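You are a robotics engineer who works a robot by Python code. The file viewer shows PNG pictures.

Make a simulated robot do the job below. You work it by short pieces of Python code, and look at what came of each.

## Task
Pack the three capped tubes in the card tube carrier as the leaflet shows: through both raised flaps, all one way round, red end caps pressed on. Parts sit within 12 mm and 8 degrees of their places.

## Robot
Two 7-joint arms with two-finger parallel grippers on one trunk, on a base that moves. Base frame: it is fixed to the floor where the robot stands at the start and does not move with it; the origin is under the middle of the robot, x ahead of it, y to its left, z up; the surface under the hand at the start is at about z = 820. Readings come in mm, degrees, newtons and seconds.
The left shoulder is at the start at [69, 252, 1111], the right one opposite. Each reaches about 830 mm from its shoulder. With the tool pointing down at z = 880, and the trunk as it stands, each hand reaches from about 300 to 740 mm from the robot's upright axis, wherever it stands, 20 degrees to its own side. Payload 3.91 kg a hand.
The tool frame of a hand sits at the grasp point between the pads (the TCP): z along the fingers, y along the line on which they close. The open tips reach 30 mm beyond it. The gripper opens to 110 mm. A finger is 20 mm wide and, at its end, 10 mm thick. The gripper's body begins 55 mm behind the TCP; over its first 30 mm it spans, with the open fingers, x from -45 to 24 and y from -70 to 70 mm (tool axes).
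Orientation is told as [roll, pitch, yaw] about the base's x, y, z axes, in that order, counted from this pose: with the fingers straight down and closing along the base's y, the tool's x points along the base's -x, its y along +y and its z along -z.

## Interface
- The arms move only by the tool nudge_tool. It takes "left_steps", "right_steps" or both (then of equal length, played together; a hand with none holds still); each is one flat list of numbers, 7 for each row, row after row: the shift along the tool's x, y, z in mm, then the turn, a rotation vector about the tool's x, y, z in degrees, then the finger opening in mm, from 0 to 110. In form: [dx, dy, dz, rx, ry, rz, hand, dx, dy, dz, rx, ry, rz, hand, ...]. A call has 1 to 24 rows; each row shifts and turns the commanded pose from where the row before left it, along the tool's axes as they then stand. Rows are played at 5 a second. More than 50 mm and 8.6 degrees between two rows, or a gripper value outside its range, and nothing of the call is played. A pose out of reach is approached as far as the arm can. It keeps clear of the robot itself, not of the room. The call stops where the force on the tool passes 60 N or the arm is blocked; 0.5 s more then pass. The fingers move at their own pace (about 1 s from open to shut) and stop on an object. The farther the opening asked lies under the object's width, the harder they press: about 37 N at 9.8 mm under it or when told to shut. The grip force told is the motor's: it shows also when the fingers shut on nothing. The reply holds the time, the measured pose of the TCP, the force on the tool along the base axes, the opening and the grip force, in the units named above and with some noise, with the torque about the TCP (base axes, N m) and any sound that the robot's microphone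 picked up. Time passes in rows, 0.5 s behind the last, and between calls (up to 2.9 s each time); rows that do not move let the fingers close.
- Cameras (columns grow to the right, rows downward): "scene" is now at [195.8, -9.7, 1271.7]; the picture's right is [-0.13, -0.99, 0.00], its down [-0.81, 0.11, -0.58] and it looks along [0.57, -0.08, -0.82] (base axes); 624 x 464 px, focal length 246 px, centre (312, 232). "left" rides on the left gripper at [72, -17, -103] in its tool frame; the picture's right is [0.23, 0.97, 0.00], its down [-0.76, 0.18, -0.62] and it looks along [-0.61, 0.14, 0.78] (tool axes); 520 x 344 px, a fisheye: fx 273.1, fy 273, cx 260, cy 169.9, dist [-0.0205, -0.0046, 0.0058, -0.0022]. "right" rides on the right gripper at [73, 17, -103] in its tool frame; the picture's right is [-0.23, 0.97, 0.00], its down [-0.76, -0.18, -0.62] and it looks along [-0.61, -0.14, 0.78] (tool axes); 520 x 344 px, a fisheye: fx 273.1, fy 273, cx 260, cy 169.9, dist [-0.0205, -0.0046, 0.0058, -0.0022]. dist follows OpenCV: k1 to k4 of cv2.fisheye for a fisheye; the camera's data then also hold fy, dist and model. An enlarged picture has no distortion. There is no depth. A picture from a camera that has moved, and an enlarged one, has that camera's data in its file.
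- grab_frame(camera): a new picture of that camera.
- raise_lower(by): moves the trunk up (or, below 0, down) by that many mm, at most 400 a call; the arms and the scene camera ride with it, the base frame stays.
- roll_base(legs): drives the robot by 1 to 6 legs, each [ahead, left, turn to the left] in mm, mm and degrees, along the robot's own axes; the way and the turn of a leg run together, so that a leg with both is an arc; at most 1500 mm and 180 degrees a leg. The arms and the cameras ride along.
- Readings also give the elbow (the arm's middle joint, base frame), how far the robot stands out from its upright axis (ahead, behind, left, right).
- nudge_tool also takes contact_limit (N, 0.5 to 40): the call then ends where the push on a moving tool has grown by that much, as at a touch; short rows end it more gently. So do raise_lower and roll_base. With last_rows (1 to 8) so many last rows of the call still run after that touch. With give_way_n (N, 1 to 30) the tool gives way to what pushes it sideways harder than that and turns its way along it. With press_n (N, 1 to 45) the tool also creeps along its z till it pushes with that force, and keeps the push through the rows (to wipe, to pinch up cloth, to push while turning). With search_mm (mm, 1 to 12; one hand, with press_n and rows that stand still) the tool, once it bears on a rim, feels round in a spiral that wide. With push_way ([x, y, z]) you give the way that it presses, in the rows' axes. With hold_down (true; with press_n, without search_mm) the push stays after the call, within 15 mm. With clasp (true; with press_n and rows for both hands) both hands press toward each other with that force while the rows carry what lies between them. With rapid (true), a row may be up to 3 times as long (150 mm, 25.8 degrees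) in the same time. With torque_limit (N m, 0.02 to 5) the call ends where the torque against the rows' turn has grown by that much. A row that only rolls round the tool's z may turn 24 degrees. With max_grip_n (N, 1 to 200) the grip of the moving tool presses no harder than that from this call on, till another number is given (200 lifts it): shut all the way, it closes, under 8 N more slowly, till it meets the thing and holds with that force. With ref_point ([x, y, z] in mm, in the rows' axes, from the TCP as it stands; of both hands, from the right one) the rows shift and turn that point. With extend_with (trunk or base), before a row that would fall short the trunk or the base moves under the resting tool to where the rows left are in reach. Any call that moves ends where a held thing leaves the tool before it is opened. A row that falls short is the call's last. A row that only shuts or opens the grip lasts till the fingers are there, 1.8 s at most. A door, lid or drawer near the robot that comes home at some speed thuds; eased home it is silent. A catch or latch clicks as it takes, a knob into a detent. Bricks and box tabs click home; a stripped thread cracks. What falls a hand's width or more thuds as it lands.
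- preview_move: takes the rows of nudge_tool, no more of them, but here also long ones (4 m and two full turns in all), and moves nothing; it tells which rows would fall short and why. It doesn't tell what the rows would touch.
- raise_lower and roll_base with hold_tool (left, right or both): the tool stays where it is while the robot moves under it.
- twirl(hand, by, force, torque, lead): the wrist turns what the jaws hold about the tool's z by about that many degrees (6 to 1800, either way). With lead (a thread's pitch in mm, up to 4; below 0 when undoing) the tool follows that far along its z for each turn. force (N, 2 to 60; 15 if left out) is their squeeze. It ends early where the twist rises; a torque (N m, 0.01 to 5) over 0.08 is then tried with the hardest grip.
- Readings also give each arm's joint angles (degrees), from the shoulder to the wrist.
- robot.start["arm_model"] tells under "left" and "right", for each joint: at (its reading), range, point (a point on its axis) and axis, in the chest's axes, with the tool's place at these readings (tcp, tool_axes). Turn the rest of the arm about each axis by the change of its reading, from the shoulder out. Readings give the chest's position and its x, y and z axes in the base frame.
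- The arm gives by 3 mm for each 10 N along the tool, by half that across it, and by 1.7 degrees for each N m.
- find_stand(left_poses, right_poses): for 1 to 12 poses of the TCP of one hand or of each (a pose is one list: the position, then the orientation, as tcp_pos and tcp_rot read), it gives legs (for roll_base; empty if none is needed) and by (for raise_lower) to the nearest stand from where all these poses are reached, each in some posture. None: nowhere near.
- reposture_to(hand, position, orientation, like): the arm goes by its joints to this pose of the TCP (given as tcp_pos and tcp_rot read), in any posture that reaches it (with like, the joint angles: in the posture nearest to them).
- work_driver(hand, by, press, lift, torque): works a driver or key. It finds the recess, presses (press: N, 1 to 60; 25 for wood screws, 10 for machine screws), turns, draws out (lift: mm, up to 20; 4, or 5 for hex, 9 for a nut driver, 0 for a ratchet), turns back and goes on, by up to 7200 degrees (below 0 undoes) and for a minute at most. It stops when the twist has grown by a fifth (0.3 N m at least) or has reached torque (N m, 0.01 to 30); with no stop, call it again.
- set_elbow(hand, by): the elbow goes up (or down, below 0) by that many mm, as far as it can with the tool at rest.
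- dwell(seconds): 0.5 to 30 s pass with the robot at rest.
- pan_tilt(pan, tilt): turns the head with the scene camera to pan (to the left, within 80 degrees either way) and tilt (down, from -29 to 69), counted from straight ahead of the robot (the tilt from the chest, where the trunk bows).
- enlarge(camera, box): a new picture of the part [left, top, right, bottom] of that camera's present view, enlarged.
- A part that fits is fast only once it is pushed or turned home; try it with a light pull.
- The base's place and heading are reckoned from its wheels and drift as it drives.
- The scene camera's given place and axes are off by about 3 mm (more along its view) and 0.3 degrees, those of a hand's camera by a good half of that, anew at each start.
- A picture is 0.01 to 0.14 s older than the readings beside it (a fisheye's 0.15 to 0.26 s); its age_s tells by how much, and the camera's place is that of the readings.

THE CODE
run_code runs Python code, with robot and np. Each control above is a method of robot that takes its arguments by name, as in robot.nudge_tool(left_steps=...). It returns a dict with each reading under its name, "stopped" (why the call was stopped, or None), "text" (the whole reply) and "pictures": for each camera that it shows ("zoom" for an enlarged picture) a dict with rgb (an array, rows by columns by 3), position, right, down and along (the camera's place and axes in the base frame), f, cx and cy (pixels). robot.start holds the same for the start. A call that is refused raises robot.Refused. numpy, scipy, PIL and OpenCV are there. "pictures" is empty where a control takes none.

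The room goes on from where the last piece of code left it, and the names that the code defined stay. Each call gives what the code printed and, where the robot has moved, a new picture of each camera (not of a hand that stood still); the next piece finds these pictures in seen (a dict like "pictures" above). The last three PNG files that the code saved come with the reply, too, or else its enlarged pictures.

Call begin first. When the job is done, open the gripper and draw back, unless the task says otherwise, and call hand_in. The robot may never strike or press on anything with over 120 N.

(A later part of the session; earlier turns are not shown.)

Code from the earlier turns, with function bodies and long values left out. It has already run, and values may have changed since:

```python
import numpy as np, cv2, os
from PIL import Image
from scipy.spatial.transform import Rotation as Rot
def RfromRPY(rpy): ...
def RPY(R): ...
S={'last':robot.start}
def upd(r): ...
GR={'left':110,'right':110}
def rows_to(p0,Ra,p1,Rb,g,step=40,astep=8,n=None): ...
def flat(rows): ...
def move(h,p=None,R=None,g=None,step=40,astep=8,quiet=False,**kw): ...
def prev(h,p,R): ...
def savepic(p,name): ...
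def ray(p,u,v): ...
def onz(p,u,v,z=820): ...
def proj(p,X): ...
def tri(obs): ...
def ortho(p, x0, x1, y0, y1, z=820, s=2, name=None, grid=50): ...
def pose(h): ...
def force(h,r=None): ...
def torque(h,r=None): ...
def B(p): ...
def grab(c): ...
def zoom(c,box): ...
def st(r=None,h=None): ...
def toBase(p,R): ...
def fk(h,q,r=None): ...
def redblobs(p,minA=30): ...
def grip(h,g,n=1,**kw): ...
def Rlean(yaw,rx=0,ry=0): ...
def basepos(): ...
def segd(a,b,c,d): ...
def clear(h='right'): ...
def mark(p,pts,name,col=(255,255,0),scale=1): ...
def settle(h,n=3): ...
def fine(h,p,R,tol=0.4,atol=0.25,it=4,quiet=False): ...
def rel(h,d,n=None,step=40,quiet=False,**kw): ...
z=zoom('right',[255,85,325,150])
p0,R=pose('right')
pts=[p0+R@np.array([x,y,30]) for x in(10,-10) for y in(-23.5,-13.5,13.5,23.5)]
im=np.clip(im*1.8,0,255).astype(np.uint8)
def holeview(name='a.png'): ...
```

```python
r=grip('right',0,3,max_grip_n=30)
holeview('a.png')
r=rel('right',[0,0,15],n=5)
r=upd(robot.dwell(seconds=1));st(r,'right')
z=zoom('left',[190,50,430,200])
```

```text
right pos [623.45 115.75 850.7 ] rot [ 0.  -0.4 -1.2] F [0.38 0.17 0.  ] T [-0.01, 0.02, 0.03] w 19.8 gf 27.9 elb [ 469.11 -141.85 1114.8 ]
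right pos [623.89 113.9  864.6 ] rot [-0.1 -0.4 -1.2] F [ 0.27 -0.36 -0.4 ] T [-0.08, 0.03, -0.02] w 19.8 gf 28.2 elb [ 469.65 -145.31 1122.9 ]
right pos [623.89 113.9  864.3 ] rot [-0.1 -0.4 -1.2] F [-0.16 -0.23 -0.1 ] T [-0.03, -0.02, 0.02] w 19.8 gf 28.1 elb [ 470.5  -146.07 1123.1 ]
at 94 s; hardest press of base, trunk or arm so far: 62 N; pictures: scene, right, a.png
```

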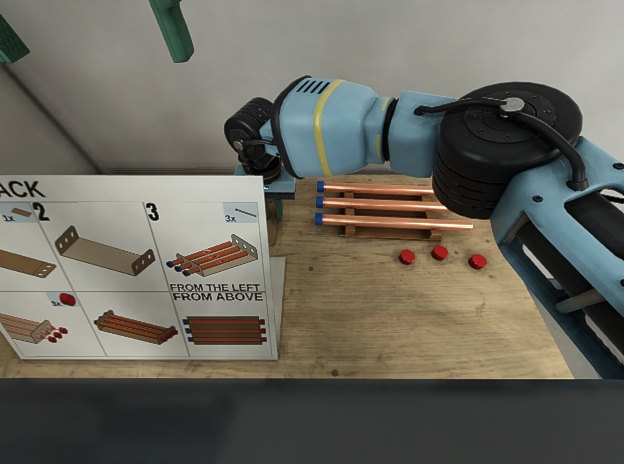

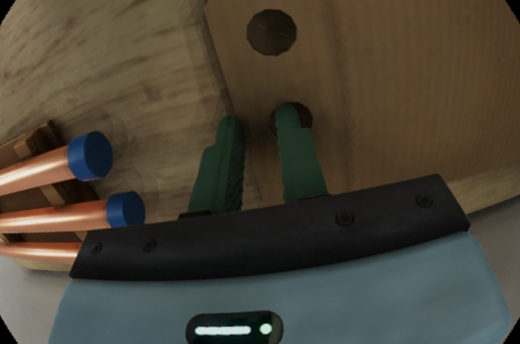

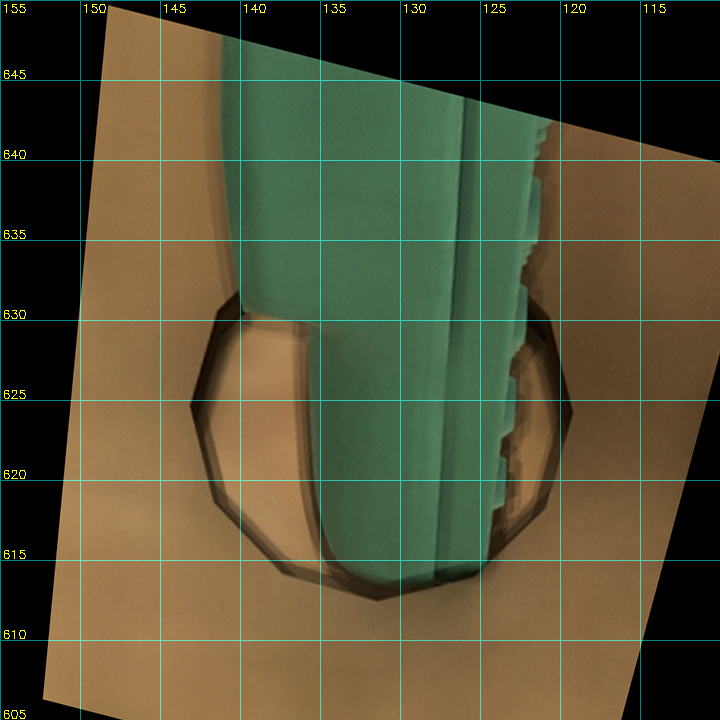

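```python
l0=B(seen['left']) if 'left' in seen else None
r=rel('right',[0,0,36],n=9)
r=upd(robot.dwell(seconds=2));st(r,'right');clear()
z=zoom('left',[180,40,440,200]);savepic(z,'a.png')
ortho(z,540,760,50,560,z=823,s=2,name='b.png')
```

```text
right pos [623.71 114.88 901.1 ] rot [-0.1 -0.4 -1.2] F [-0.11 -0.53 -0.5 ] T [-0.05, -0.03, 0.0] w 19.8 gf 28.2 elb [ 468.85 -147.59 1144.5 ]
right pos [623.83 114.8  900.9 ] rot [ 0.  -0.1 -1.2] F [-0.32 -0.47  0.2 ] T [-0.09, 0.0, -0.01] w 19.8 gf 28.2 elb [ 468.85 -147.59 1144.5 ]
clear {'upper': 239, 'fore': 104, 'hand': 136} wrist [ 622.06  115.49 1091.06] elbow [ 469.17 -147.43 1143.44]
at 98 s; hardest press of base, trunk or arm so far: 62 N; pictures: scene, right, a.png, b.png
```

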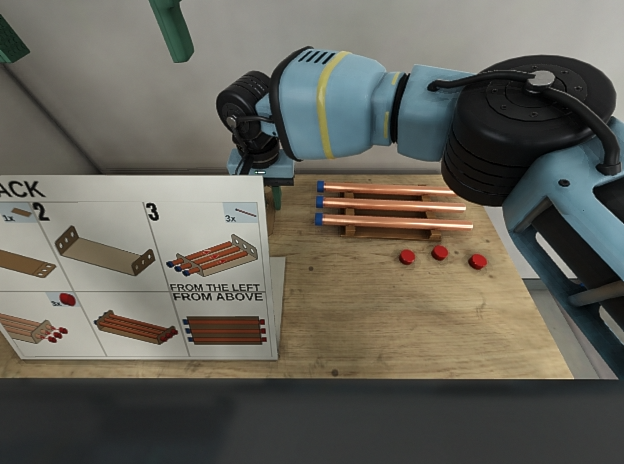

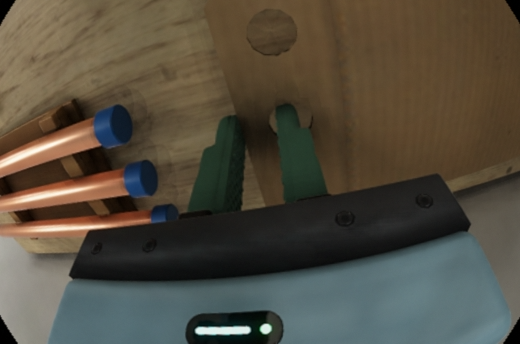

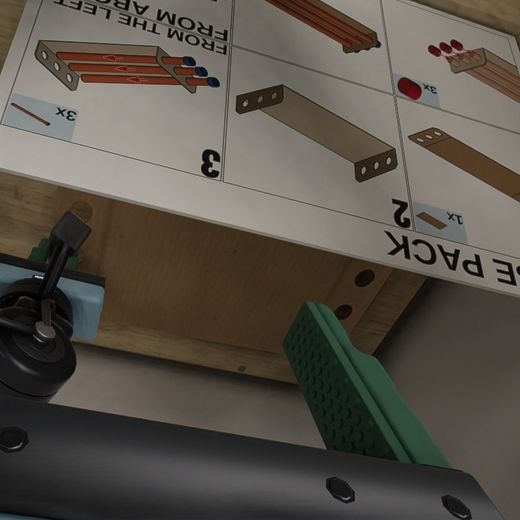

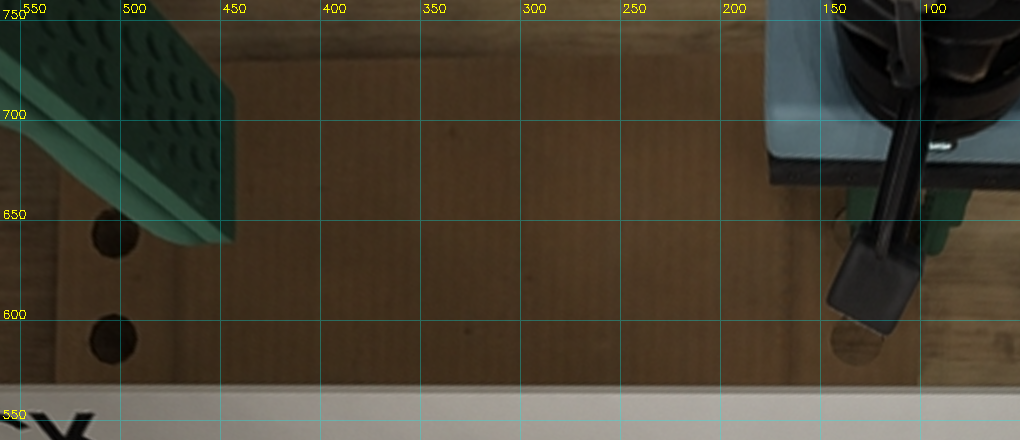

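```python
Rc=RfromRPY([0,0,-1.2])
r=prev('right',[624,-380,975],Rc)
r=move('right',[628,100,975],Rc,step=8);clear()
r=move('right',[628,-100,975],Rc,step=14);clear()
```

```text
every row is in reach
right pos [628.26 100.06 975.8 ] rot [-0.1 -0.5 -1.2] F [ 0.39 -0.44 -0.2 ] T [-0.05, 0.0, 0.01] w 19.7 gf 27.7 elb [ 469.73 -164.61 1182.9 ]
clear {'upper': 266, 'fore': 139, 'hand': 141} wrist [ 626.17  100.29 1164.4 ] elbow [ 466.76 -163.42 1181.71]
right pos [ 630.06 -100.31  973.  ] rot [ 0.   0.2 -1.2] F [-0.06 -0.21  0.7 ] T [-0.07, 0.04, 0.0] w 19.7 gf 28.2 elb [ 445.37 -345.99 1196.1 ]
clear {'upper': 420, 'fore': 247, 'hand': 234} wrist [ 631.11 -100.13 1163.71] elbow [ 448.25 -346.86 1194.3 ]
at 103 s; hardest press of base, trunk or arm so far: 62 N; pictures: scene, right
```

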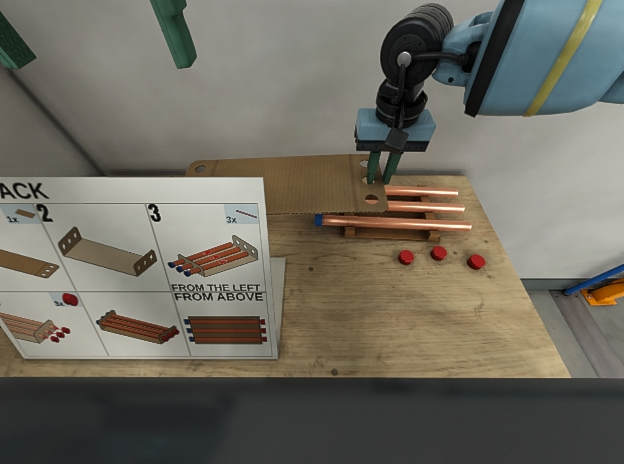

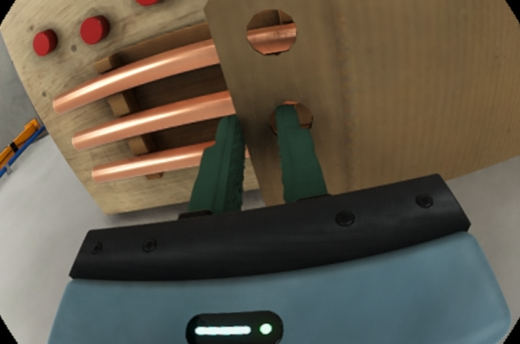

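```python
r=move('right',[600,-380,975],Rc,step=14)
r=move('right',[480,-420,960],RfromRPY([0,0,0]),step=14)
r=move('right',[410,-420,930],RfromRPY([0,0,0]),step=10)
```

```text
right pos [ 600.27 -378.97  974.2 ] rot [ 0.3  0.2 -1. ] F [-0.47 -0.19  0.  ] T [-0.07, -0.0, -0.02] w 19.7 gf 28.0 elb [ 318.79 -506.07 1160.  ]
right pos [ 479.98 -419.34  961.6 ] rot [ 0.   0.  -0.1] F [ 0.31 -0.04  0.7 ] T [-0.08, -0.02, -0.01] w 19.8 gf 28.0 elb [ 205.04 -551.04 1126.9 ]
right pos [ 409.39 -420.81  928.  ] rot [ 0.   0.  -0.1] F [ 0.04 -0.2  -0.4 ] T [-0.06, -0.01, 0.01] w 19.8 gf 27.8 elb [ 134.55 -558.59 1104.6 ]
at 112 s; hardest press of base, trunk or arm so far: 62 N; pictures: scene, right
```

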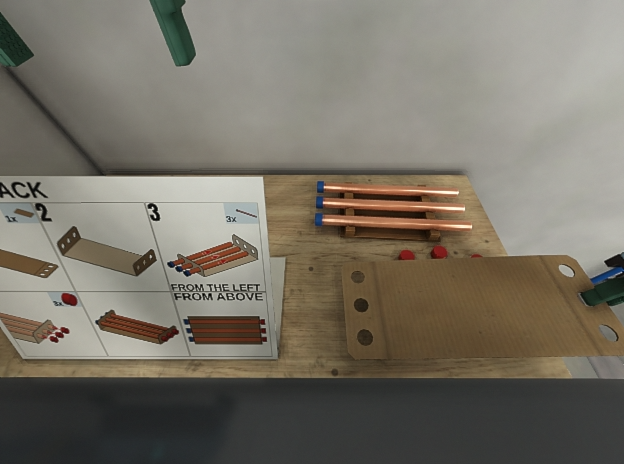

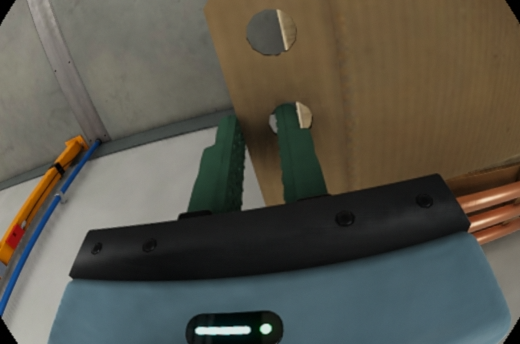

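```python
r=upd(robot.roll_base(legs=[[-60,-270,0]],hold_tool='right'));st(r);print(basepos())
r=upd(robot.pan_tilt(pan=0,tilt=60))
```

```text
left pos [ 421.38  -86.76 1232.1 ] rot [-0.1 -0.1  0.4] F [ 0.11 -0.59 -0.1 ] T [0.02, -0.02, 0.02] w 109.9 gf 0.0 elb [ 331.21  173.54 1282.4 ]
right pos [ 411.98 -415.56  927.2 ] rot [0.  0.1 0. ] F [0.24 0.35 0.1 ] T [-0.04, -0.01, -0.03] w 19.8 gf 28.3 elb [ 334.09 -711.28 1164.9 ]
[np.float64(16.720250213440927), np.float64(-239.0082283788571), 0.09999999999999964]
at 120 s; hardest press of base, trunk or arm so far: 62 N; pictures: scene, right, left
```

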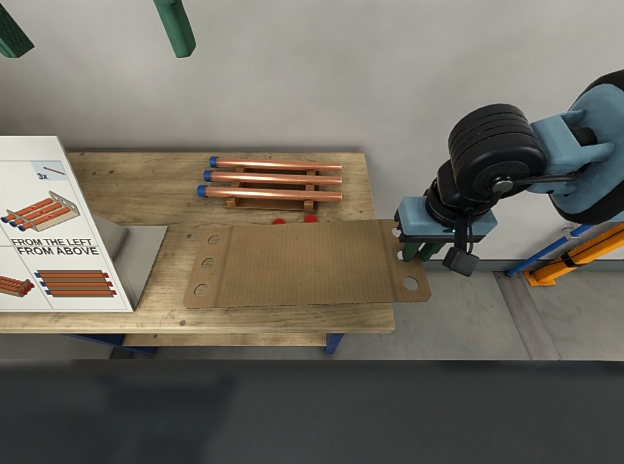

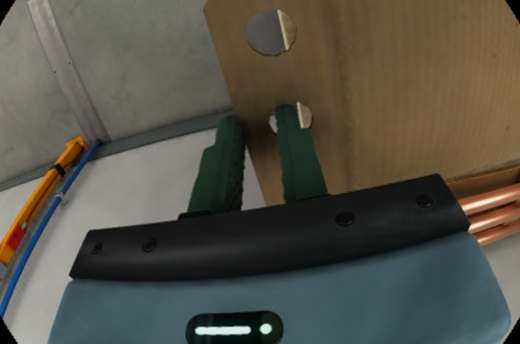

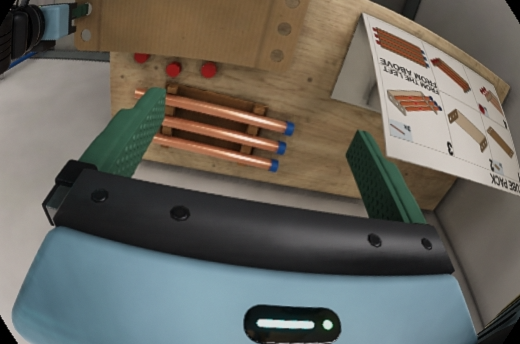

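```python
r=move('right',[404,-412,872],[0,0,0],step=8)
p=grab('scene')
ortho(p,280,820,-520,120,s=1.5,name='a.png')
```

```text
right pos [ 411.76 -416.    927.1 ] rot [0.  0.1 0. ] F [0.09 0.63 0.7 ] T [-0.05, -0.01, 0.0] w 19.8 gf 28.4 elb [ 334.09 -711.28 1164.9 ]
STOPPED: stopped in row 1 (left hand): the arm was blocked (arm near the robot's body); the commanded pose is now the measured one
at 120 s; hardest press of base, trunk or arm so far: 62 N; pictures: scene, a.png
```

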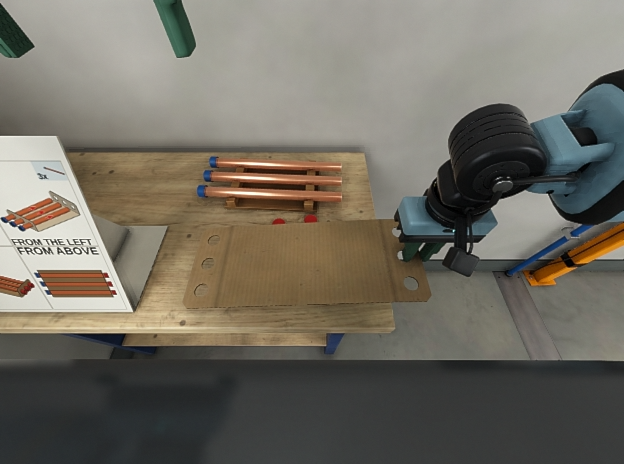

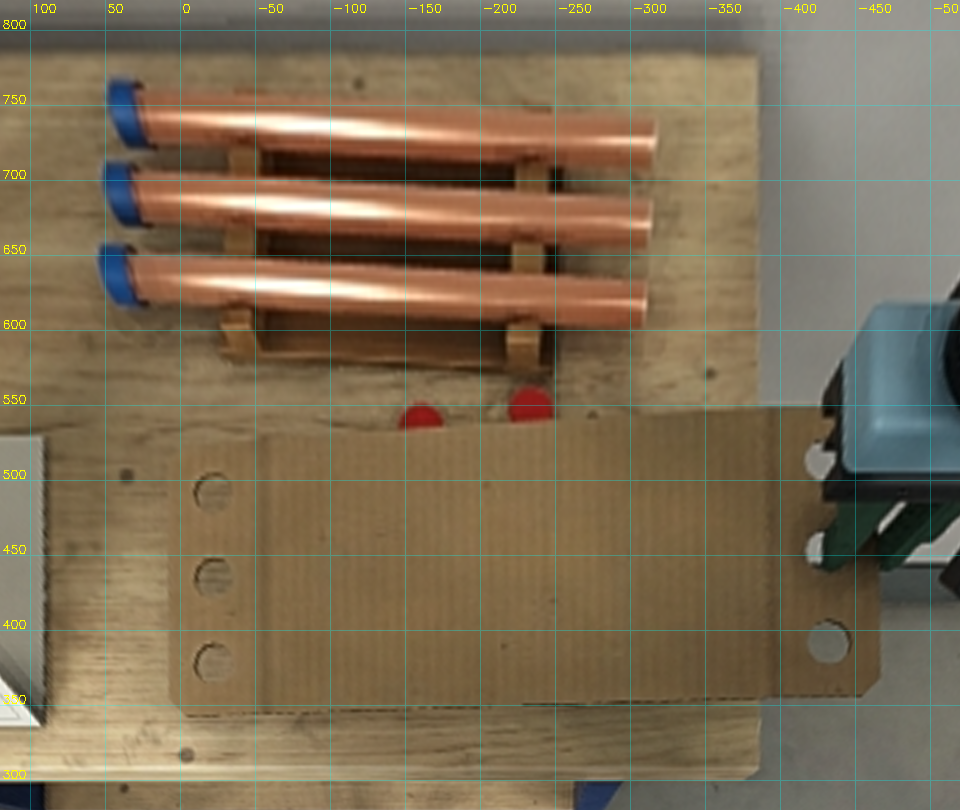

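```python
r=move('left',[460,-60,1180],[0,0,0])
if not r['stopped']:
    r=move('right',[404,-412,872],[0,0,0],step=8)
    r=move('right',[404,-412,848],[0,0,0],step=2,contact_limit=2.5)
```

```text
left pos [ 459.22  -58.56 1180.6 ] rot [ 0.   0.1 -0.1] F [ 0.08 -1.    0.9 ] T [0.01, 0.01, -0.01] w 109.9 gf 0.1 elb [ 330.54  196.6  1251.5 ]
right pos [ 404.29 -412.39  871.8 ] rot [0. 0. 0.] F [-0.25  0.26 -1.1 ] T [-0.07, -0.03, 0.01] w 19.8 gf 28.2 elb [ 342.31 -707.33 1128.3 ]
right pos [ 405.13 -412.54  850.4 ] rot [0.1 0.  0. ] F [-0.59 -0.11  0.5 ] T [0.02, -0.06, 0.02] w 19.8 gf 29.0 elb [ 344.32 -704.42 1117.7 ]
STOPPED: stopped in row 12 (right hand): the force on the tool changed by as much as was asked; the commanded pose now lies on the row's line, as far along as the tool got
at 126 s; hardest press of base, trunk or arm so far: 62 N; pictures: scene, right, left
```

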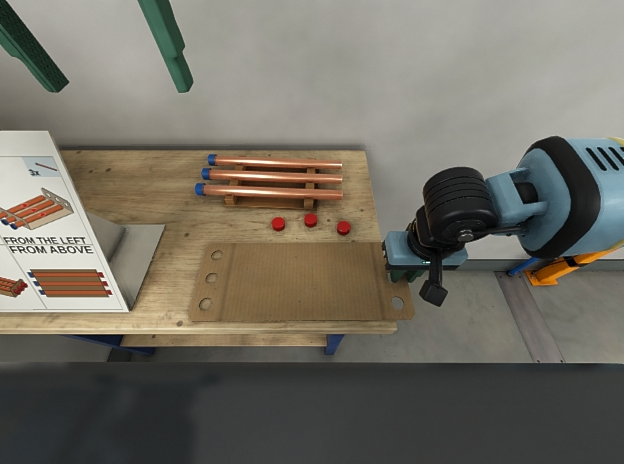

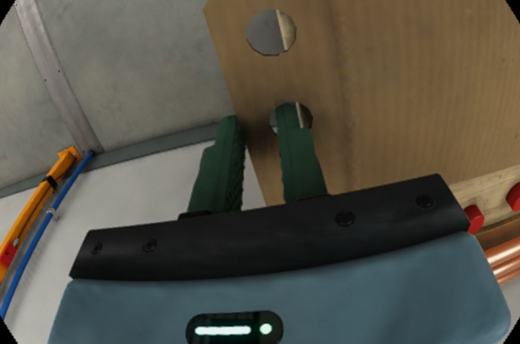

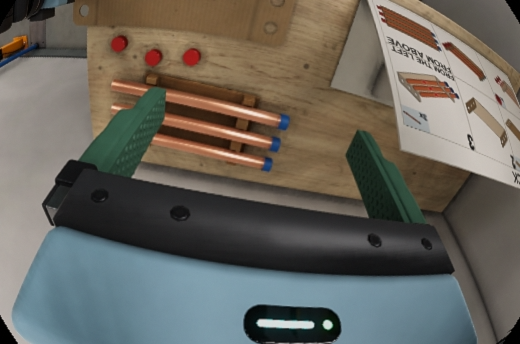

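```python
def arc_rows(h,c,axis,ang,da=3,g=None,start=None):
    p0,Ra=start or pose(h);n=max(1,int(np.ceil(abs(ang)/da)));rows=[];c=np.array(c,float)
    Q=Rot.from_rotvec(np.array(axis,float)/np.linalg.norm(axis)*ang/n,degrees=True).as_matrix()
    p,R=p0,Ra
    for i in range(n):
        p1=c+Q@(p-c);R1=Q@R
        rows+=rows_to(p,R,p1,R1,GR[h] if g is None else g,n=1);p,R=p1,R1
    return rows
def run(h,rows,quiet=False,**kw):
    for i in range(0,len(rows),24):
        r=upd(robot.nudge_tool(**{h+'_steps':flat(rows[i:i+24])},**kw))
        if r['stopped']: break
    if not quiet: st(r,h)
    return r
def pv(h,rows):
    r=robot.preview_move(**{h+'_steps':flat(rows)});print(r['text'])
p=grab('right')
z=zoom('right',[190,10,400,200])
ortho(z,330,480,-440,-330,z=823.5,s=6,name='a.png',grid=10)
pv('right',arc_rows('right',[405,-362.5,822.5],[1,0,0],-65,5))
print(S['last']['right_joint angles'])
```

```text
every row is in reach
[122.6, 44.9, -108.6, 128.4, -97.9, 75.8, -95.9]
at 126 s; hardest press of base, trunk or arm so far: 62 N; pictures: scene, a.png
```

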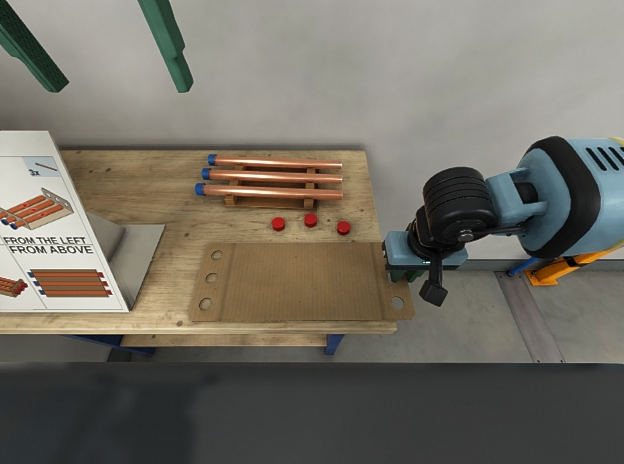

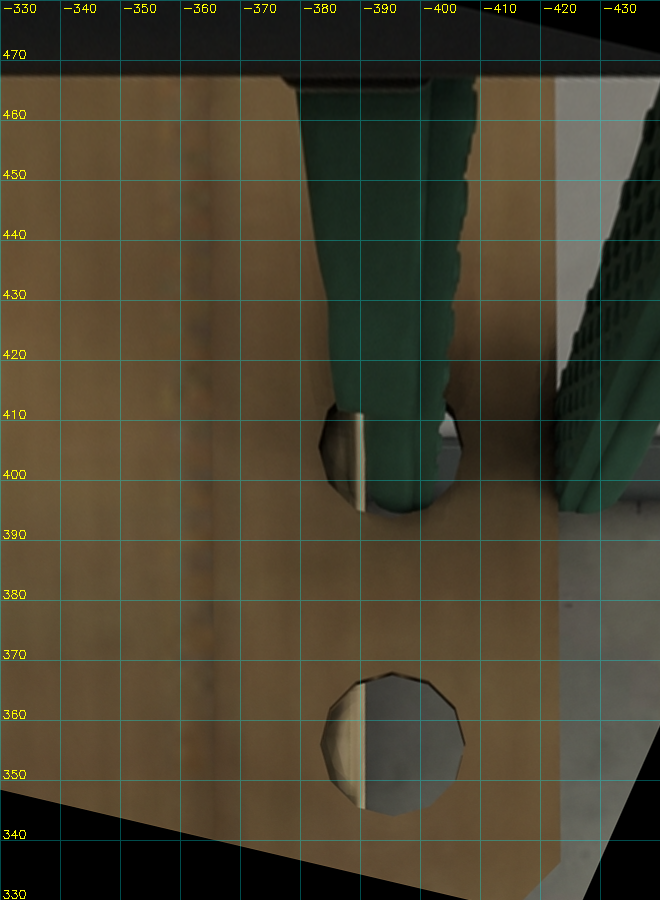

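```python
C1=[405,-362,823]
r=run('right',arc_rows('right',C1,[1,0,0],-15,2),contact_limit=10)
r=upd(robot.dwell(seconds=1));st(r,'right')
if not r['stopped']:
    r=run('right',arc_rows('right',C1,[1,0,0],-15,2),contact_limit=10)
    r=upd(robot.dwell(seconds=1));st(r,'right')
z=zoom('scene',[300,200,480,340])
```

```text
right pos [ 405.18 -403.39  862.  ] rot [-15.1  -0.2   0.3] F [ 0.11  0.53 -0.5 ] T [0.17, -0.06, -0.04] w 19.7 gf 28.0 elb [ 383.51 -649.85 1135.  ]
right pos [ 405.19 -403.48  862.  ] rot [-15.1  -0.2   0.3] F [0.59 0.11 1.  ] T [0.07, -0.04, -0.07] w 19.7 gf 28.1 elb [ 383.51 -649.85 1135.  ]
right pos [ 404.68 -393.51  872.5 ] rot [-29.5   0.    0.1] F [ 0.9   0.06 -0.4 ] T [0.12, -0.04, 0.07] w 19.7 gf 28.2 elb [ 406.92 -588.51 1147.  ]
right pos [ 404.55 -393.33  872.1 ] rot [-29.5   0.    0.1] F [-0.01 -0.51  1.7 ] T [0.13, -0.07, -0.05] w 19.7 gf 27.6 elb [ 406.92 -588.51 1147.  ]
at 132 s; hardest press of base, trunk or arm so far: 62 N; pictures: scene, right, 161_zoom.png
```

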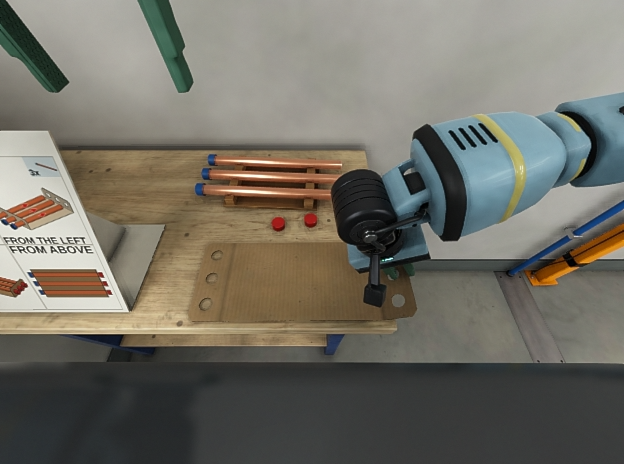

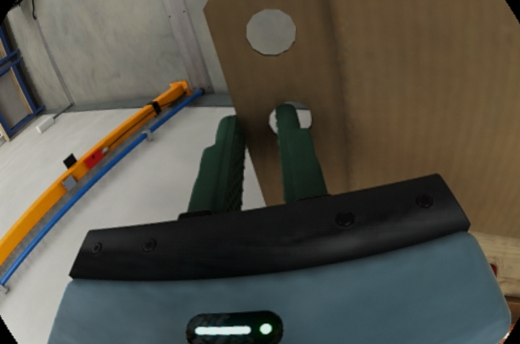

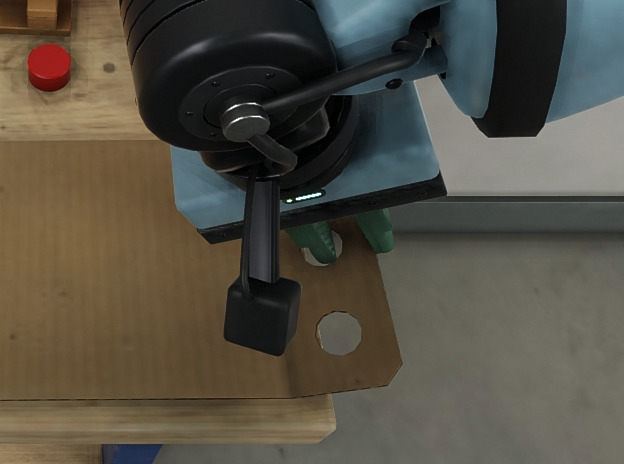

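```python
r=run('right',arc_rows('right',C1,[1,0,0],-14,2),contact_limit=10)
r=upd(robot.dwell(seconds=1));st(r,'right')
if not r['stopped']:
    r=run('right',arc_rows('right',C1,[1,0,0],-14,2),contact_limit=10)
    r=upd(robot.dwell(seconds=1));st(r,'right');clear()
print(r['right_joint angles'])
```

```text
right pos [ 404.97 -379.53  877.6 ] rot [-43.5   0.1   0. ] F [-0.63  0.09  0.1 ] T [0.17, -0.08, -0.01] w 19.7 gf 27.7 elb [ 416.65 -513.52 1175.1 ]
right pos [ 405.14 -379.91  877.7 ] rot [-43.7  -0.1   0. ] F [ 0.39  0.07 -0.3 ] T [0.15, -0.06, -0.02] w 19.7 gf 27.5 elb [ 412.16 -509.57 1175.  ]
right pos [ 404.84 -365.01  879.1 ] rot [-57.6   0.1   0. ] F [ 1.04 -0.11  0.4 ] T [0.11, -0.06, 0.03] w 19.7 gf 27.1 elb [ 409.93 -438.71 1179.1 ]
right pos [ 405.53 -366.01  880.3 ] rot [-57.6   0.    0. ] F [ 0.21 -0.57  1.2 ] T [0.08, -0.05, 0.01] w 19.7 gf 28.1 elb [ 411.62 -438.5  1181.5 ]
clear {'upper': 539, 'fore': 290, 'hand': 290} wrist [ 405.24 -205.21  982.56] elbow [ 411.73 -440.66 1182.02]
[134.4, -4.6, -128.5, 103.1, -73.2, 105.7, -83.1]
at 138 s; hardest press of base, trunk or arm so far: 62 N; pictures: scene, right
```

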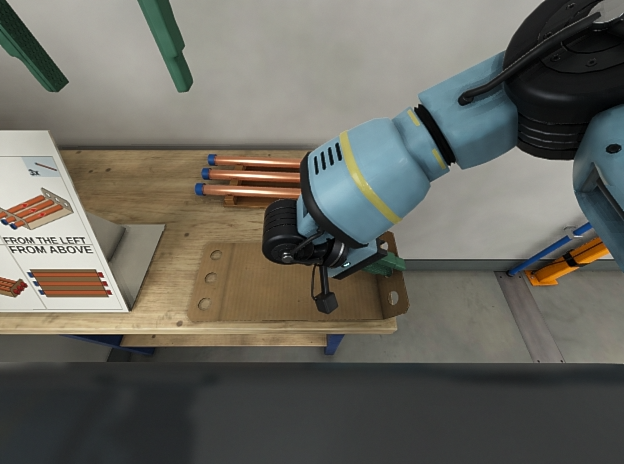

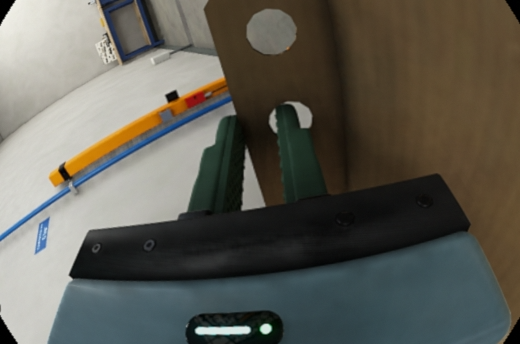

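```python
r=grip('right',25,3)
p0,R=pose('right')
r=move('right',p0-R[:,2]*20,step=5)
r=move('right',[405,-360,950],[0,0,0])
r=move('right',[440,-380,935],[0,0,0],g=90)
z=zoom('scene',[340,210,440,340]);zs=z
z=zoom('right',[150,0,380,180])
```

```text
right pos [ 405.61 -365.89  880.1 ] rot [-58.   0.   0.] F [-0.3  -0.05  0.2 ] T [0.02, 0.0, 0.04] w 24.5 gf 0.1 elb [ 412.61 -441.67 1179.5 ]
right pos [ 404.18 -348.67  891.  ] rot [-58.1  -0.1  -0.1] F [ 0.69 -0.99  0.5 ] T [-0.04, -0.01, -0.02] w 24.5 gf 0.1 elb [ 408.28 -427.52 1181.  ]
right pos [ 404.4 -359.3  950. ] rot [0.3 0.3 0.4] F [-0.67 -0.22  0.  ] T [-0.01, 0.01, -0.02] w 24.5 gf 0.0 elb [ 359.96 -656.71 1208.1 ]
right pos [ 440.91 -380.36  934.4 ] rot [-0.3  0.2 -0. ] F [0.42 0.48 0.  ] T [0.0, -0.01, -0.03] w 89.6 gf 0.1 elb [ 360.71 -667.96 1198.1 ]
at 143 s; hardest press of base, trunk or arm so far: 62 N; pictures: scene, right, 172_zoom.png, 173_zoom.png
```

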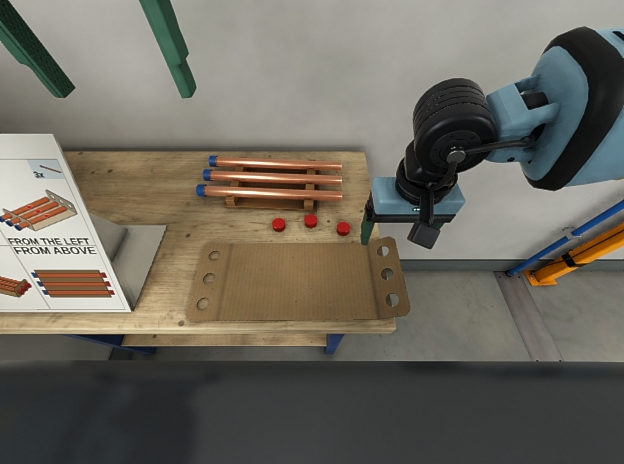

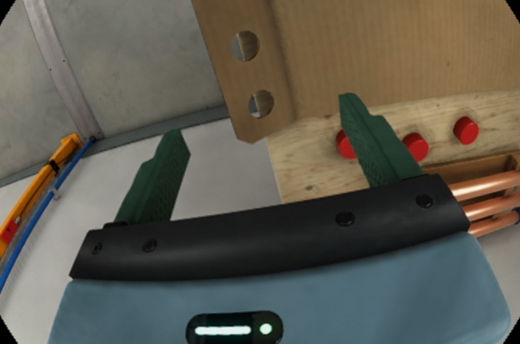

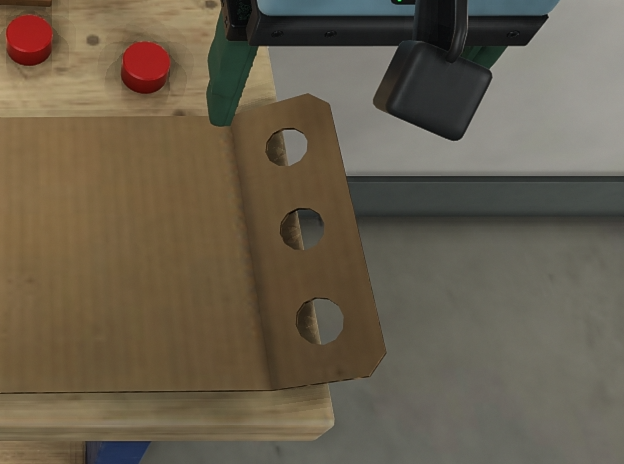

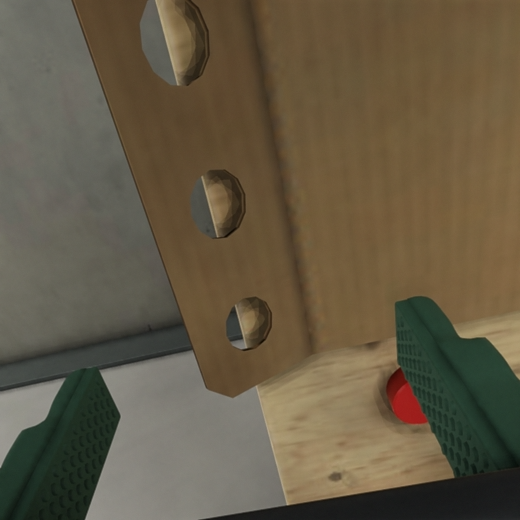

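```python
zr=z
print('tip corner',tri([(zs,330,104),(zr,206,388)]))
print('side corner',tri([(zs,309,94),(zr,233,397)]))
print('crease end',tri([(zs,233,116),(zr,314,353)]))
print('hole far',tri([(zs,286.5,147),(zr,248.5,323.5)]))
print('hole mid',tri([(zs,302,229),(zr,218.5,203.5)]))
print('hole near',tri([(zs,320,321),(zr,175,37)]))
print(onz(zs,233,116,823),onz(zs,274,390,823))
```

```text
tip corner (array([ 480.61, -409.92,  842.17]), [1.5, 1.5])
side corner (array([ 485.74, -397.93,  845.6 ]), [1.9, 1.9])
crease end (array([ 483.98, -357.56,  823.38]), [1.8, 1.8])
hole far (array([ 461.44, -385.37,  825.04]), [1.5, 1.5])
hole mid (array([ 409.66, -385.82,  823.84]), [1.2, 1.2])
hole near (array([ 357.06, -386.14,  825.57]), [0.8, 0.8])
[ 482.14 -357.69  823.  ] [ 322.5  -358.43  823.  ]
at 143 s; hardest press of base, trunk or arm so far: 62 N; pictures: none, as the robot has not moved
```

```python
def flapang(p,uv,c0,c1,L,out=-1):
    # ray point at distance L from crease line c0-c1 ; returns angles (from flat outward)
    o,d=ray(p,*uv);a=(c1-c0)/np.linalg.norm(c1-c0);n=np.cross([0,0,1],a)
    if n[1]*out<0:n=-n
    M=np.eye(3)-np.outer(a,a);oo=M@(o-c0);dd=M@d
    A=dd@dd;Bq=2*oo@dd;Cq=oo@oo-L*L;D=Bq*Bq-4*A*Cq
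    res=[]
    for s in(-1,1):
        t=(-Bq+s*np.sqrt(max(D,0)))/2/A;v=oo+t*dd
        res.append((round(float(np.degrees(np.arctan2(v[2],v@n))),1),(o+t*d).round(1)))
    return res
c0,c1=onz(zs,233,116,823),onz(zs,274,390,823)
print(flapang(zs,(330,104),c0,c1,60),flapang(zs,(386,352),c0,c1,60))
c0,c1=onz(zr,314,353,823),onz(zr,258,0,823);print(c0,c1)
print(flapang(zr,(206,388),c0,c1,60),flapang(zr,(72,0),c0,c1,60))
```

```text
[(43.8, array([ 465.1, -401.1,  864.5])), (-0.3, array([ 490.8, -417.6,  822.7]))] [(42.8, array([ 329.8, -402.4,  863.8])), (0.8, array([ 341.2, -418.3,  823.9]))]
[ 486.21 -357.27  823.  ] [ 354.74 -356.35  823.  ]
[(35.6, array([ 473.2, -406. ,  857.9])), (-8.7, array([ 498.8, -416.7,  814. ]))] [(30.4, array([ 344.7, -408. ,  853.4])), (-2.4, array([ 340.4, -416.2,  820.5]))]
at 143 s; hardest press of base, trunk or arm so far: 62 N; pictures: none, as the robot has not moved
```

```python
def flap_pose(cx,cy,ang,dist,out=-1,yaw=0):
    # out=-1: flap on the -y end
    d=np.array([0,out*np.cos(np.radians(ang)),np.sin(np.radians(ang))])
    return np.array([cx,cy,821.7])+d*dist,Rlean(yaw,-out*(90-ang))
p,R=flap_pose(429,-357.5,40,105)
r=move('right',[429,-430,930],Rlean(0,25),g=20,quiet=True)
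r=move('right',p,R)
z=zoom('right',[160,20,360,200])
```

```text
right pos [ 429.26 -438.21  889.5 ] rot [49.8  0.   0. ] F [-0.73  0.68  0.5 ] T [0.04, 0.02, 0.01] w 20.5 gf 0.0 elb [ 218.89 -794.34 1092.2 ]
at 146 s; hardest press of base, trunk or arm so far: 62 N; pictures: scene, right, 177_zoom.png
```

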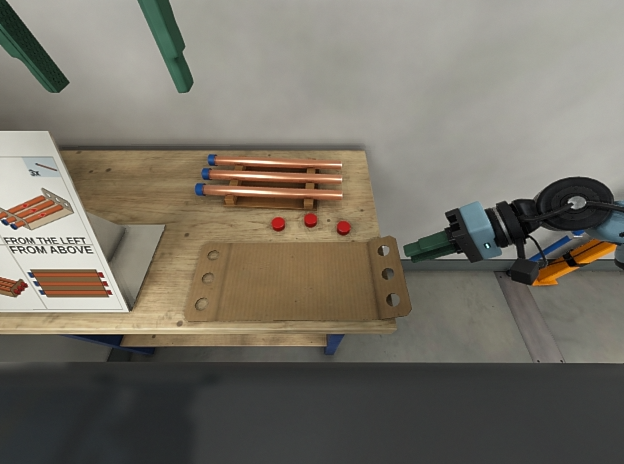

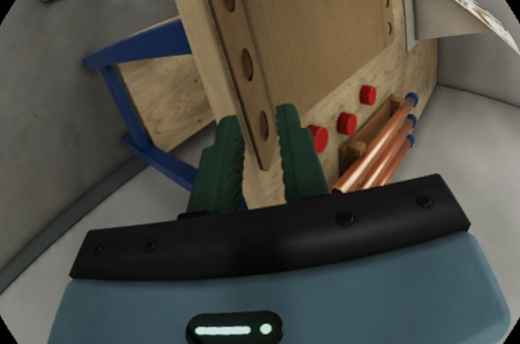

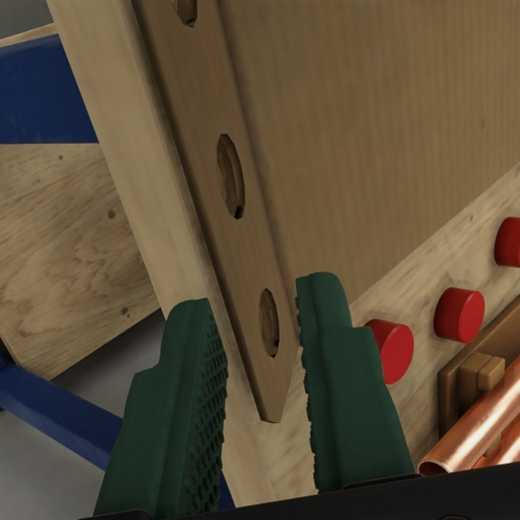

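```python
p,R=flap_pose(429,-357.5,40,58)
r=move('right',p,R,step=5,contact_limit=4)
z=zoom('right',[160,20,360,200])
r=grip('right',0,3,max_grip_n=25)
C1=[429,-357.5,822.5]
r=run('right',arc_rows('right',C1,[1,0,0],-35,3),contact_limit=10)
if not r['stopped']:
    r=run('right',arc_rows('right',C1,[1,0,0],-32,3),contact_limit=10)
r=upd(robot.dwell(seconds=2));st(r,'right')
```

```text
right pos [ 429.29 -401.3   857.9 ] rot [49.8 -0.1  0.1] F [0.79 0.14 0.  ] T [0.01, 0.02, 0.02] w 20.5 gf 0.0 elb [ 250.86 -778.51 1081.2 ]
right pos [ 430.03 -401.98  860.3 ] rot [50.2 -0.2  0. ] F [-0.02  0.1   3.9 ] T [0.2, -0.0, 0.01] w 2.6 gf 21.9 elb [ 252.42 -780.35 1082.8 ]
right pos [ 430.82 -380.28  875.9 ] rot [22.8 -0.3 -0.1] F [0.85 0.36 3.2 ] T [0.16, 0.01, 0.04] w 2.6 gf 22.2 elb [ 319.18 -726.42 1145.3 ]
STOPPED: stopped in row 11 (right hand): the force on the tool changed by as much as was asked; the commanded pose now lies on the row's line, as far along as the tool got
right pos [ 430.71 -380.19  875.9 ] rot [22.8 -0.3 -0.1] F [ 0.27 -0.36  3.2 ] T [0.19, -0.07, 0.03] w 2.6 gf 21.9 elb [ 319.18 -726.42 1145.3 ]
at 155 s; hardest press of base, trunk or arm so far: 62 N; pictures: scene, right, 180_zoom.png
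```

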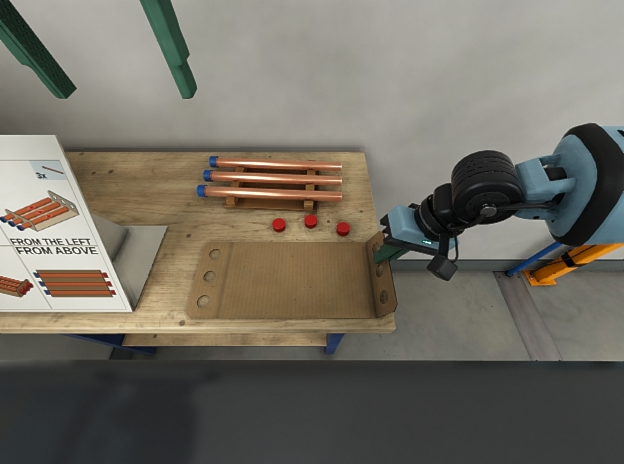

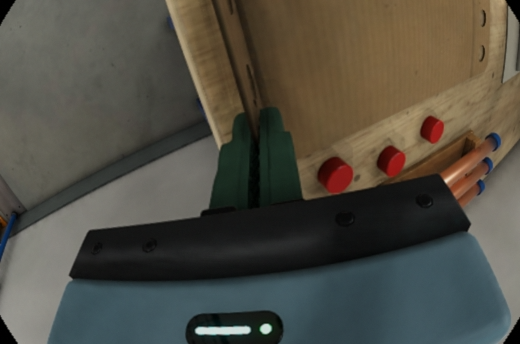

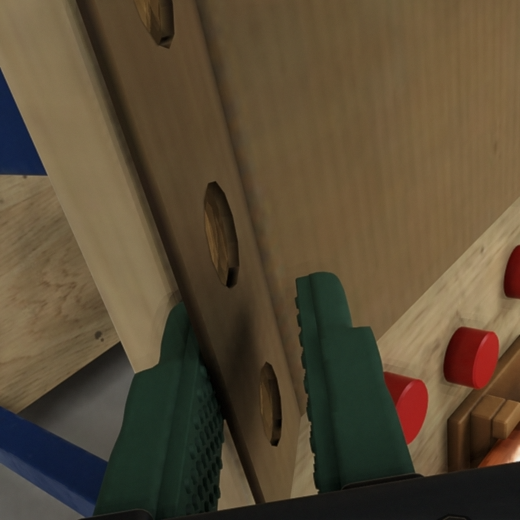

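```python
r=rel('right',[0,0,1.5])
C1=[429,-357.0,823]
r=run('right',arc_rows('right',C1,[1,0,0],-20,3),contact_limit=10)
if not r['stopped']:
    r=run('right',arc_rows('right',C1,[1,0,0],-20,3),contact_limit=10)
r=upd(robot.dwell(seconds=2));st(r,'right')
z=zoom('right',[160,0,360,200])
```

```text
right pos [ 430.63 -380.31  876.2 ] rot [22.7 -0.3 -0.1] F [ 0.36 -0.85  0.5 ] T [0.06, -0.06, 0.02] w 2.6 gf 22.2 elb [ 319.18 -726.42 1145.3 ]
right pos [ 432.67 -359.3   882.1 ] rot [ 2.8 -0.5  0.2] F [0.39 0.07 0.2 ] T [0.08, 0.06, -0.02] w 2.6 gf 22.2 elb [ 371.94 -654.41 1181.7 ]
right pos [ 430.56 -338.94  880.4 ] rot [-17.4  -0.4   0.1] F [-0.52 -0.5   0.  ] T [0.11, -0.02, 0.04] w 2.6 gf 22.8 elb [ 403.22 -560.01 1197.  ]
right pos [ 430.54 -338.85  880.3 ] rot [-17.4  -0.4   0.1] F [0.62 0.52 0.8 ] T [0.08, 0.01, 0.0] w 2.6 gf 22.4 elb [ 403.22 -560.01 1197.  ]
at 161 s; hardest press of base, trunk or arm so far: 62 N; pictures: scene, right, 189_zoom.png
```

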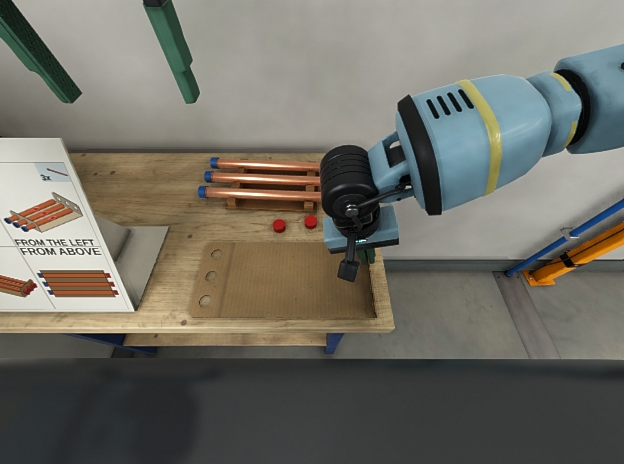

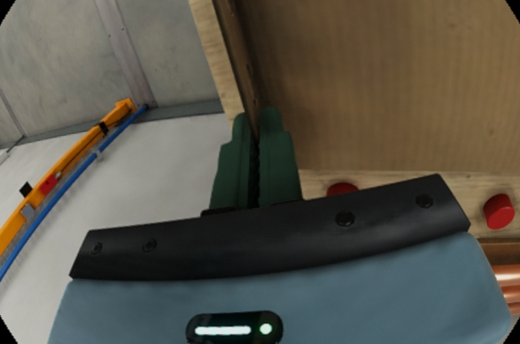

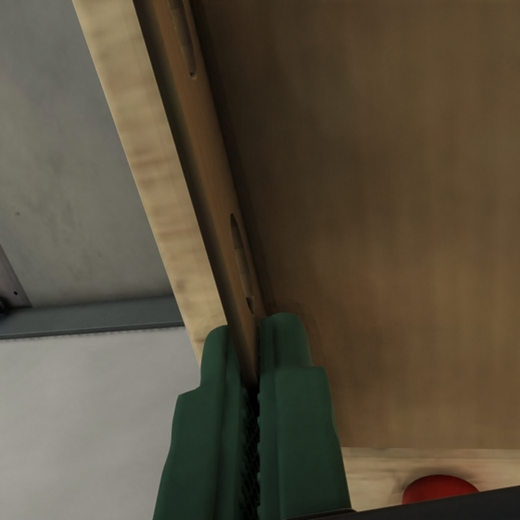

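```python
r=run('right',arc_rows('right',C1,[1,0,0],15,3))
r=upd(robot.dwell(seconds=1));st(r,'right')
r=grip('right',30,2)
r=move('right',[430,-357,935],[0,0,0],step=15)
r=move('right',[440,-310,930],[0,0,0],g=100)
zr=zoom('right',[100,0,330,200])
zs=zoom('scene',[340,210,440,340])
```

```text
right pos [ 430.06 -355.61  882.4 ] rot [-2.2 -0.5 -0. ] F [-0.25 -0.86 -0.3 ] T [0.08, 0.03, -0.02] w 2.6 gf 22.5 elb [ 380.68 -632.78 1184.  ]
right pos [ 430.09 -355.2   882.3 ] rot [-2.2 -0.5  0.1] F [0.75 0.34 0.1 ] T [0.07, 0.0, -0.01] w 2.6 gf 22.3 elb [ 380.68 -632.78 1184.  ]
right pos [ 430.1 -355.3  882.3] rot [-2.2 -0.5  0.1] F [0.18 0.13 0.8 ] T [0.02, -0.02, 0.01] w 29.8 gf 0.0 elb [ 380.68 -632.78 1184.  ]
right pos [ 431.22 -356.41  935.7 ] rot [-0.2  0.2  0.1] F [0.15 0.84 0.  ] T [-0.01, 0.05, 0.01] w 29.8 gf 0.1 elb [ 370.05 -646.32 1201.  ]
right pos [ 439.44 -310.88  929.7 ] rot [0.2 0.2 0. ] F [-0.48  0.93  0.4 ] T [-0.02, 0.01, -0.01] w 99.9 gf 0.0 elb [ 392.16 -605.56 1195.4 ]
at 167 s; hardest press of base, trunk or arm so far: 62 N; pictures: scene, right, 196_zoom.png, 197_zoom.png
```

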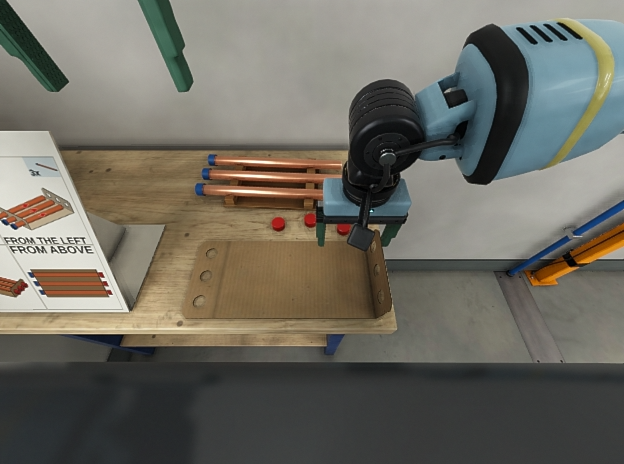

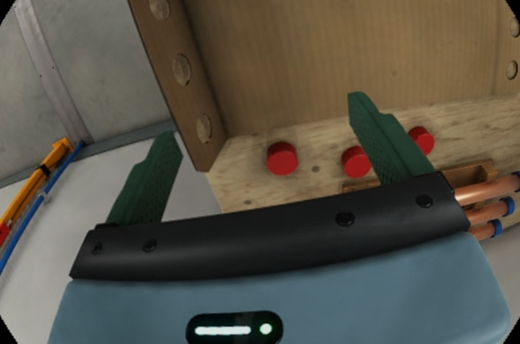

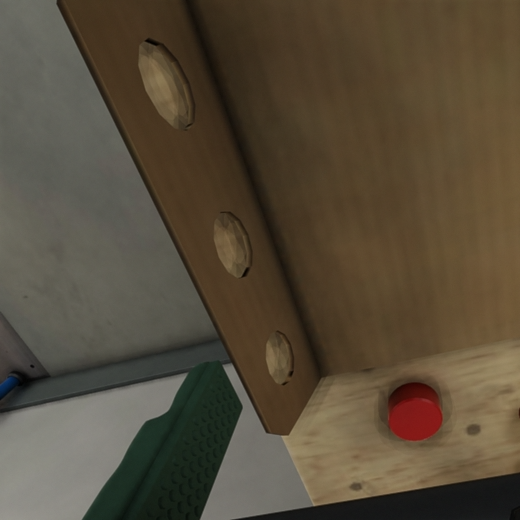

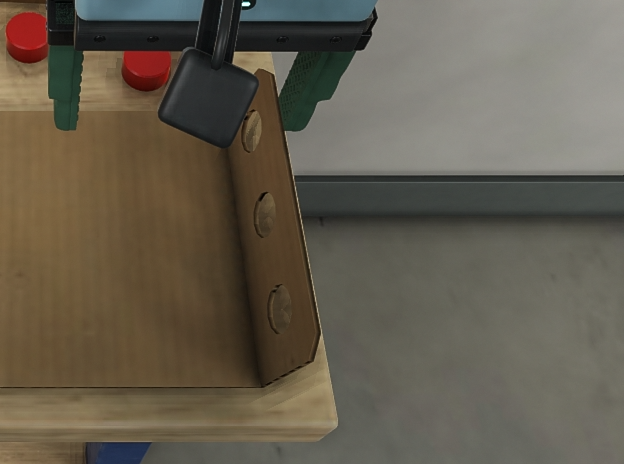

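```python
c0,c1=onz(zs,228,150,823),onz(zs,262,386,823);print(c0,c1)
print(flapang(zs,(272,74),c0,c1,58.5),flapang(zs,(319,333),c0,c1,58.5))
c0,c1=onz(zr,321,377,823),onz(zr,187,0,823);print(c0,c1)
print(flapang(zr,(268,433),c0,c1,58.5),flapang(zr,(60,2),c0,c1,58.5))
for uv in [(166,85),(233,244),(279,358)]: print(flapang(zr,uv,c0,c1,31))
```

```text
[ 457.79 -350.55  823.  ] [ 324.76 -351.36  823.  ]
[(75.1, array([ 473.2, -365.5,  879.5])), (-38.6, array([ 534.9, -395.8,  786.5]))] [(75.6, array([ 333.8, -365.9,  879.7])), (-39.2, array([ 362.6, -396.4,  786. ]))]
[ 486.88 -350.42  823.  ] [ 336.75 -349.85  823.  ]
[(75.7, array([ 475.7, -364.9,  879.7])), (-25.5, array([ 534. , -403.4,  797.8]))] [(75.4, array([ 338.2, -364.6,  879.6])), (-25.1, array([ 323. , -402.8,  798.2]))]
[(76.5, array([ 357.4, -357.2,  853.1])), (-37.0, array([ 354.8, -374.7,  804.3]))]
[(77.8, array([ 406.4, -356.7,  853.3])), (-38.7, array([ 417.4, -374.4,  803.6]))]
[(77.3, array([ 456. , -357.1,  853.2])), (-38.1, array([ 480.6, -374.8,  803.9]))]
at 167 s; hardest press of base, trunk or arm so far: 62 N; pictures: none, as the robot has not moved
```

```python
cy=-350.8
p,R=flap_pose(431,cy,76,105)
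r=move('right',p,R,g=20)
p,R=flap_pose(431,cy,76,58)
r=move('right',p,R,step=6,contact_limit=4)
r=grip('right',0,3,max_grip_n=25)
C1=[431,cy+0.5,822.5]
r=run('right',arc_rows('right',C1,[1,0,0],-50,3),contact_limit=12)
r=upd(robot.dwell(seconds=3));st(r,'right')
```

```text
right pos [ 431.73 -375.23  927.8 ] rot [14.  -0.6  0. ] F [0.92 1.08 1.6 ] T [-0.03, 0.05, -0.02] w 73.8 gf 0.2 elb [ 335.3  -711.26 1171.  ]
right pos [ 431.05 -363.76  873.6 ] rot [14.1  0.6 -0. ] F [ 0.04  0.31 -0.1 ] T [0.03, -0.01, 0.01] w 19.7 gf 0.1 elb [ 349.73 -698.44 1141.5 ]
right pos [ 430.93 -363.68  873.5 ] rot [14.2  0.5 -0. ] F [-0.79 -0.14  0.2 ] T [-0.02, 0.01, -0.08] w 2.9 gf 22.3 elb [ 351.42 -695.49 1140.9 ]
right pos [ 430.4  -339.18  873.7 ] rot [-15.5   0.6  -0.6] F [-0.42 -0.48 -0.2 ] T [0.11, 0.06, 0.04] w 2.9 gf 23.1 elb [ 404.06 -570.13 1176.6 ]
STOPPED: stopped in row 12 (right hand): the force on the tool changed by as much as was asked; the commanded pose now lies on the row's line, as far along as the tool got
right pos [ 430.34 -338.88  873.7 ] rot [-15.5   0.6  -0.5] F [ 0.38  0.17 -0.9 ] T [0.04, 0.03, -0.02] w 2.9 gf 22.6 elb [ 404.06 -570.13 1176.6 ]
at 178 s; hardest press of base, trunk or arm so far: 62 N; pictures: scene, right
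```

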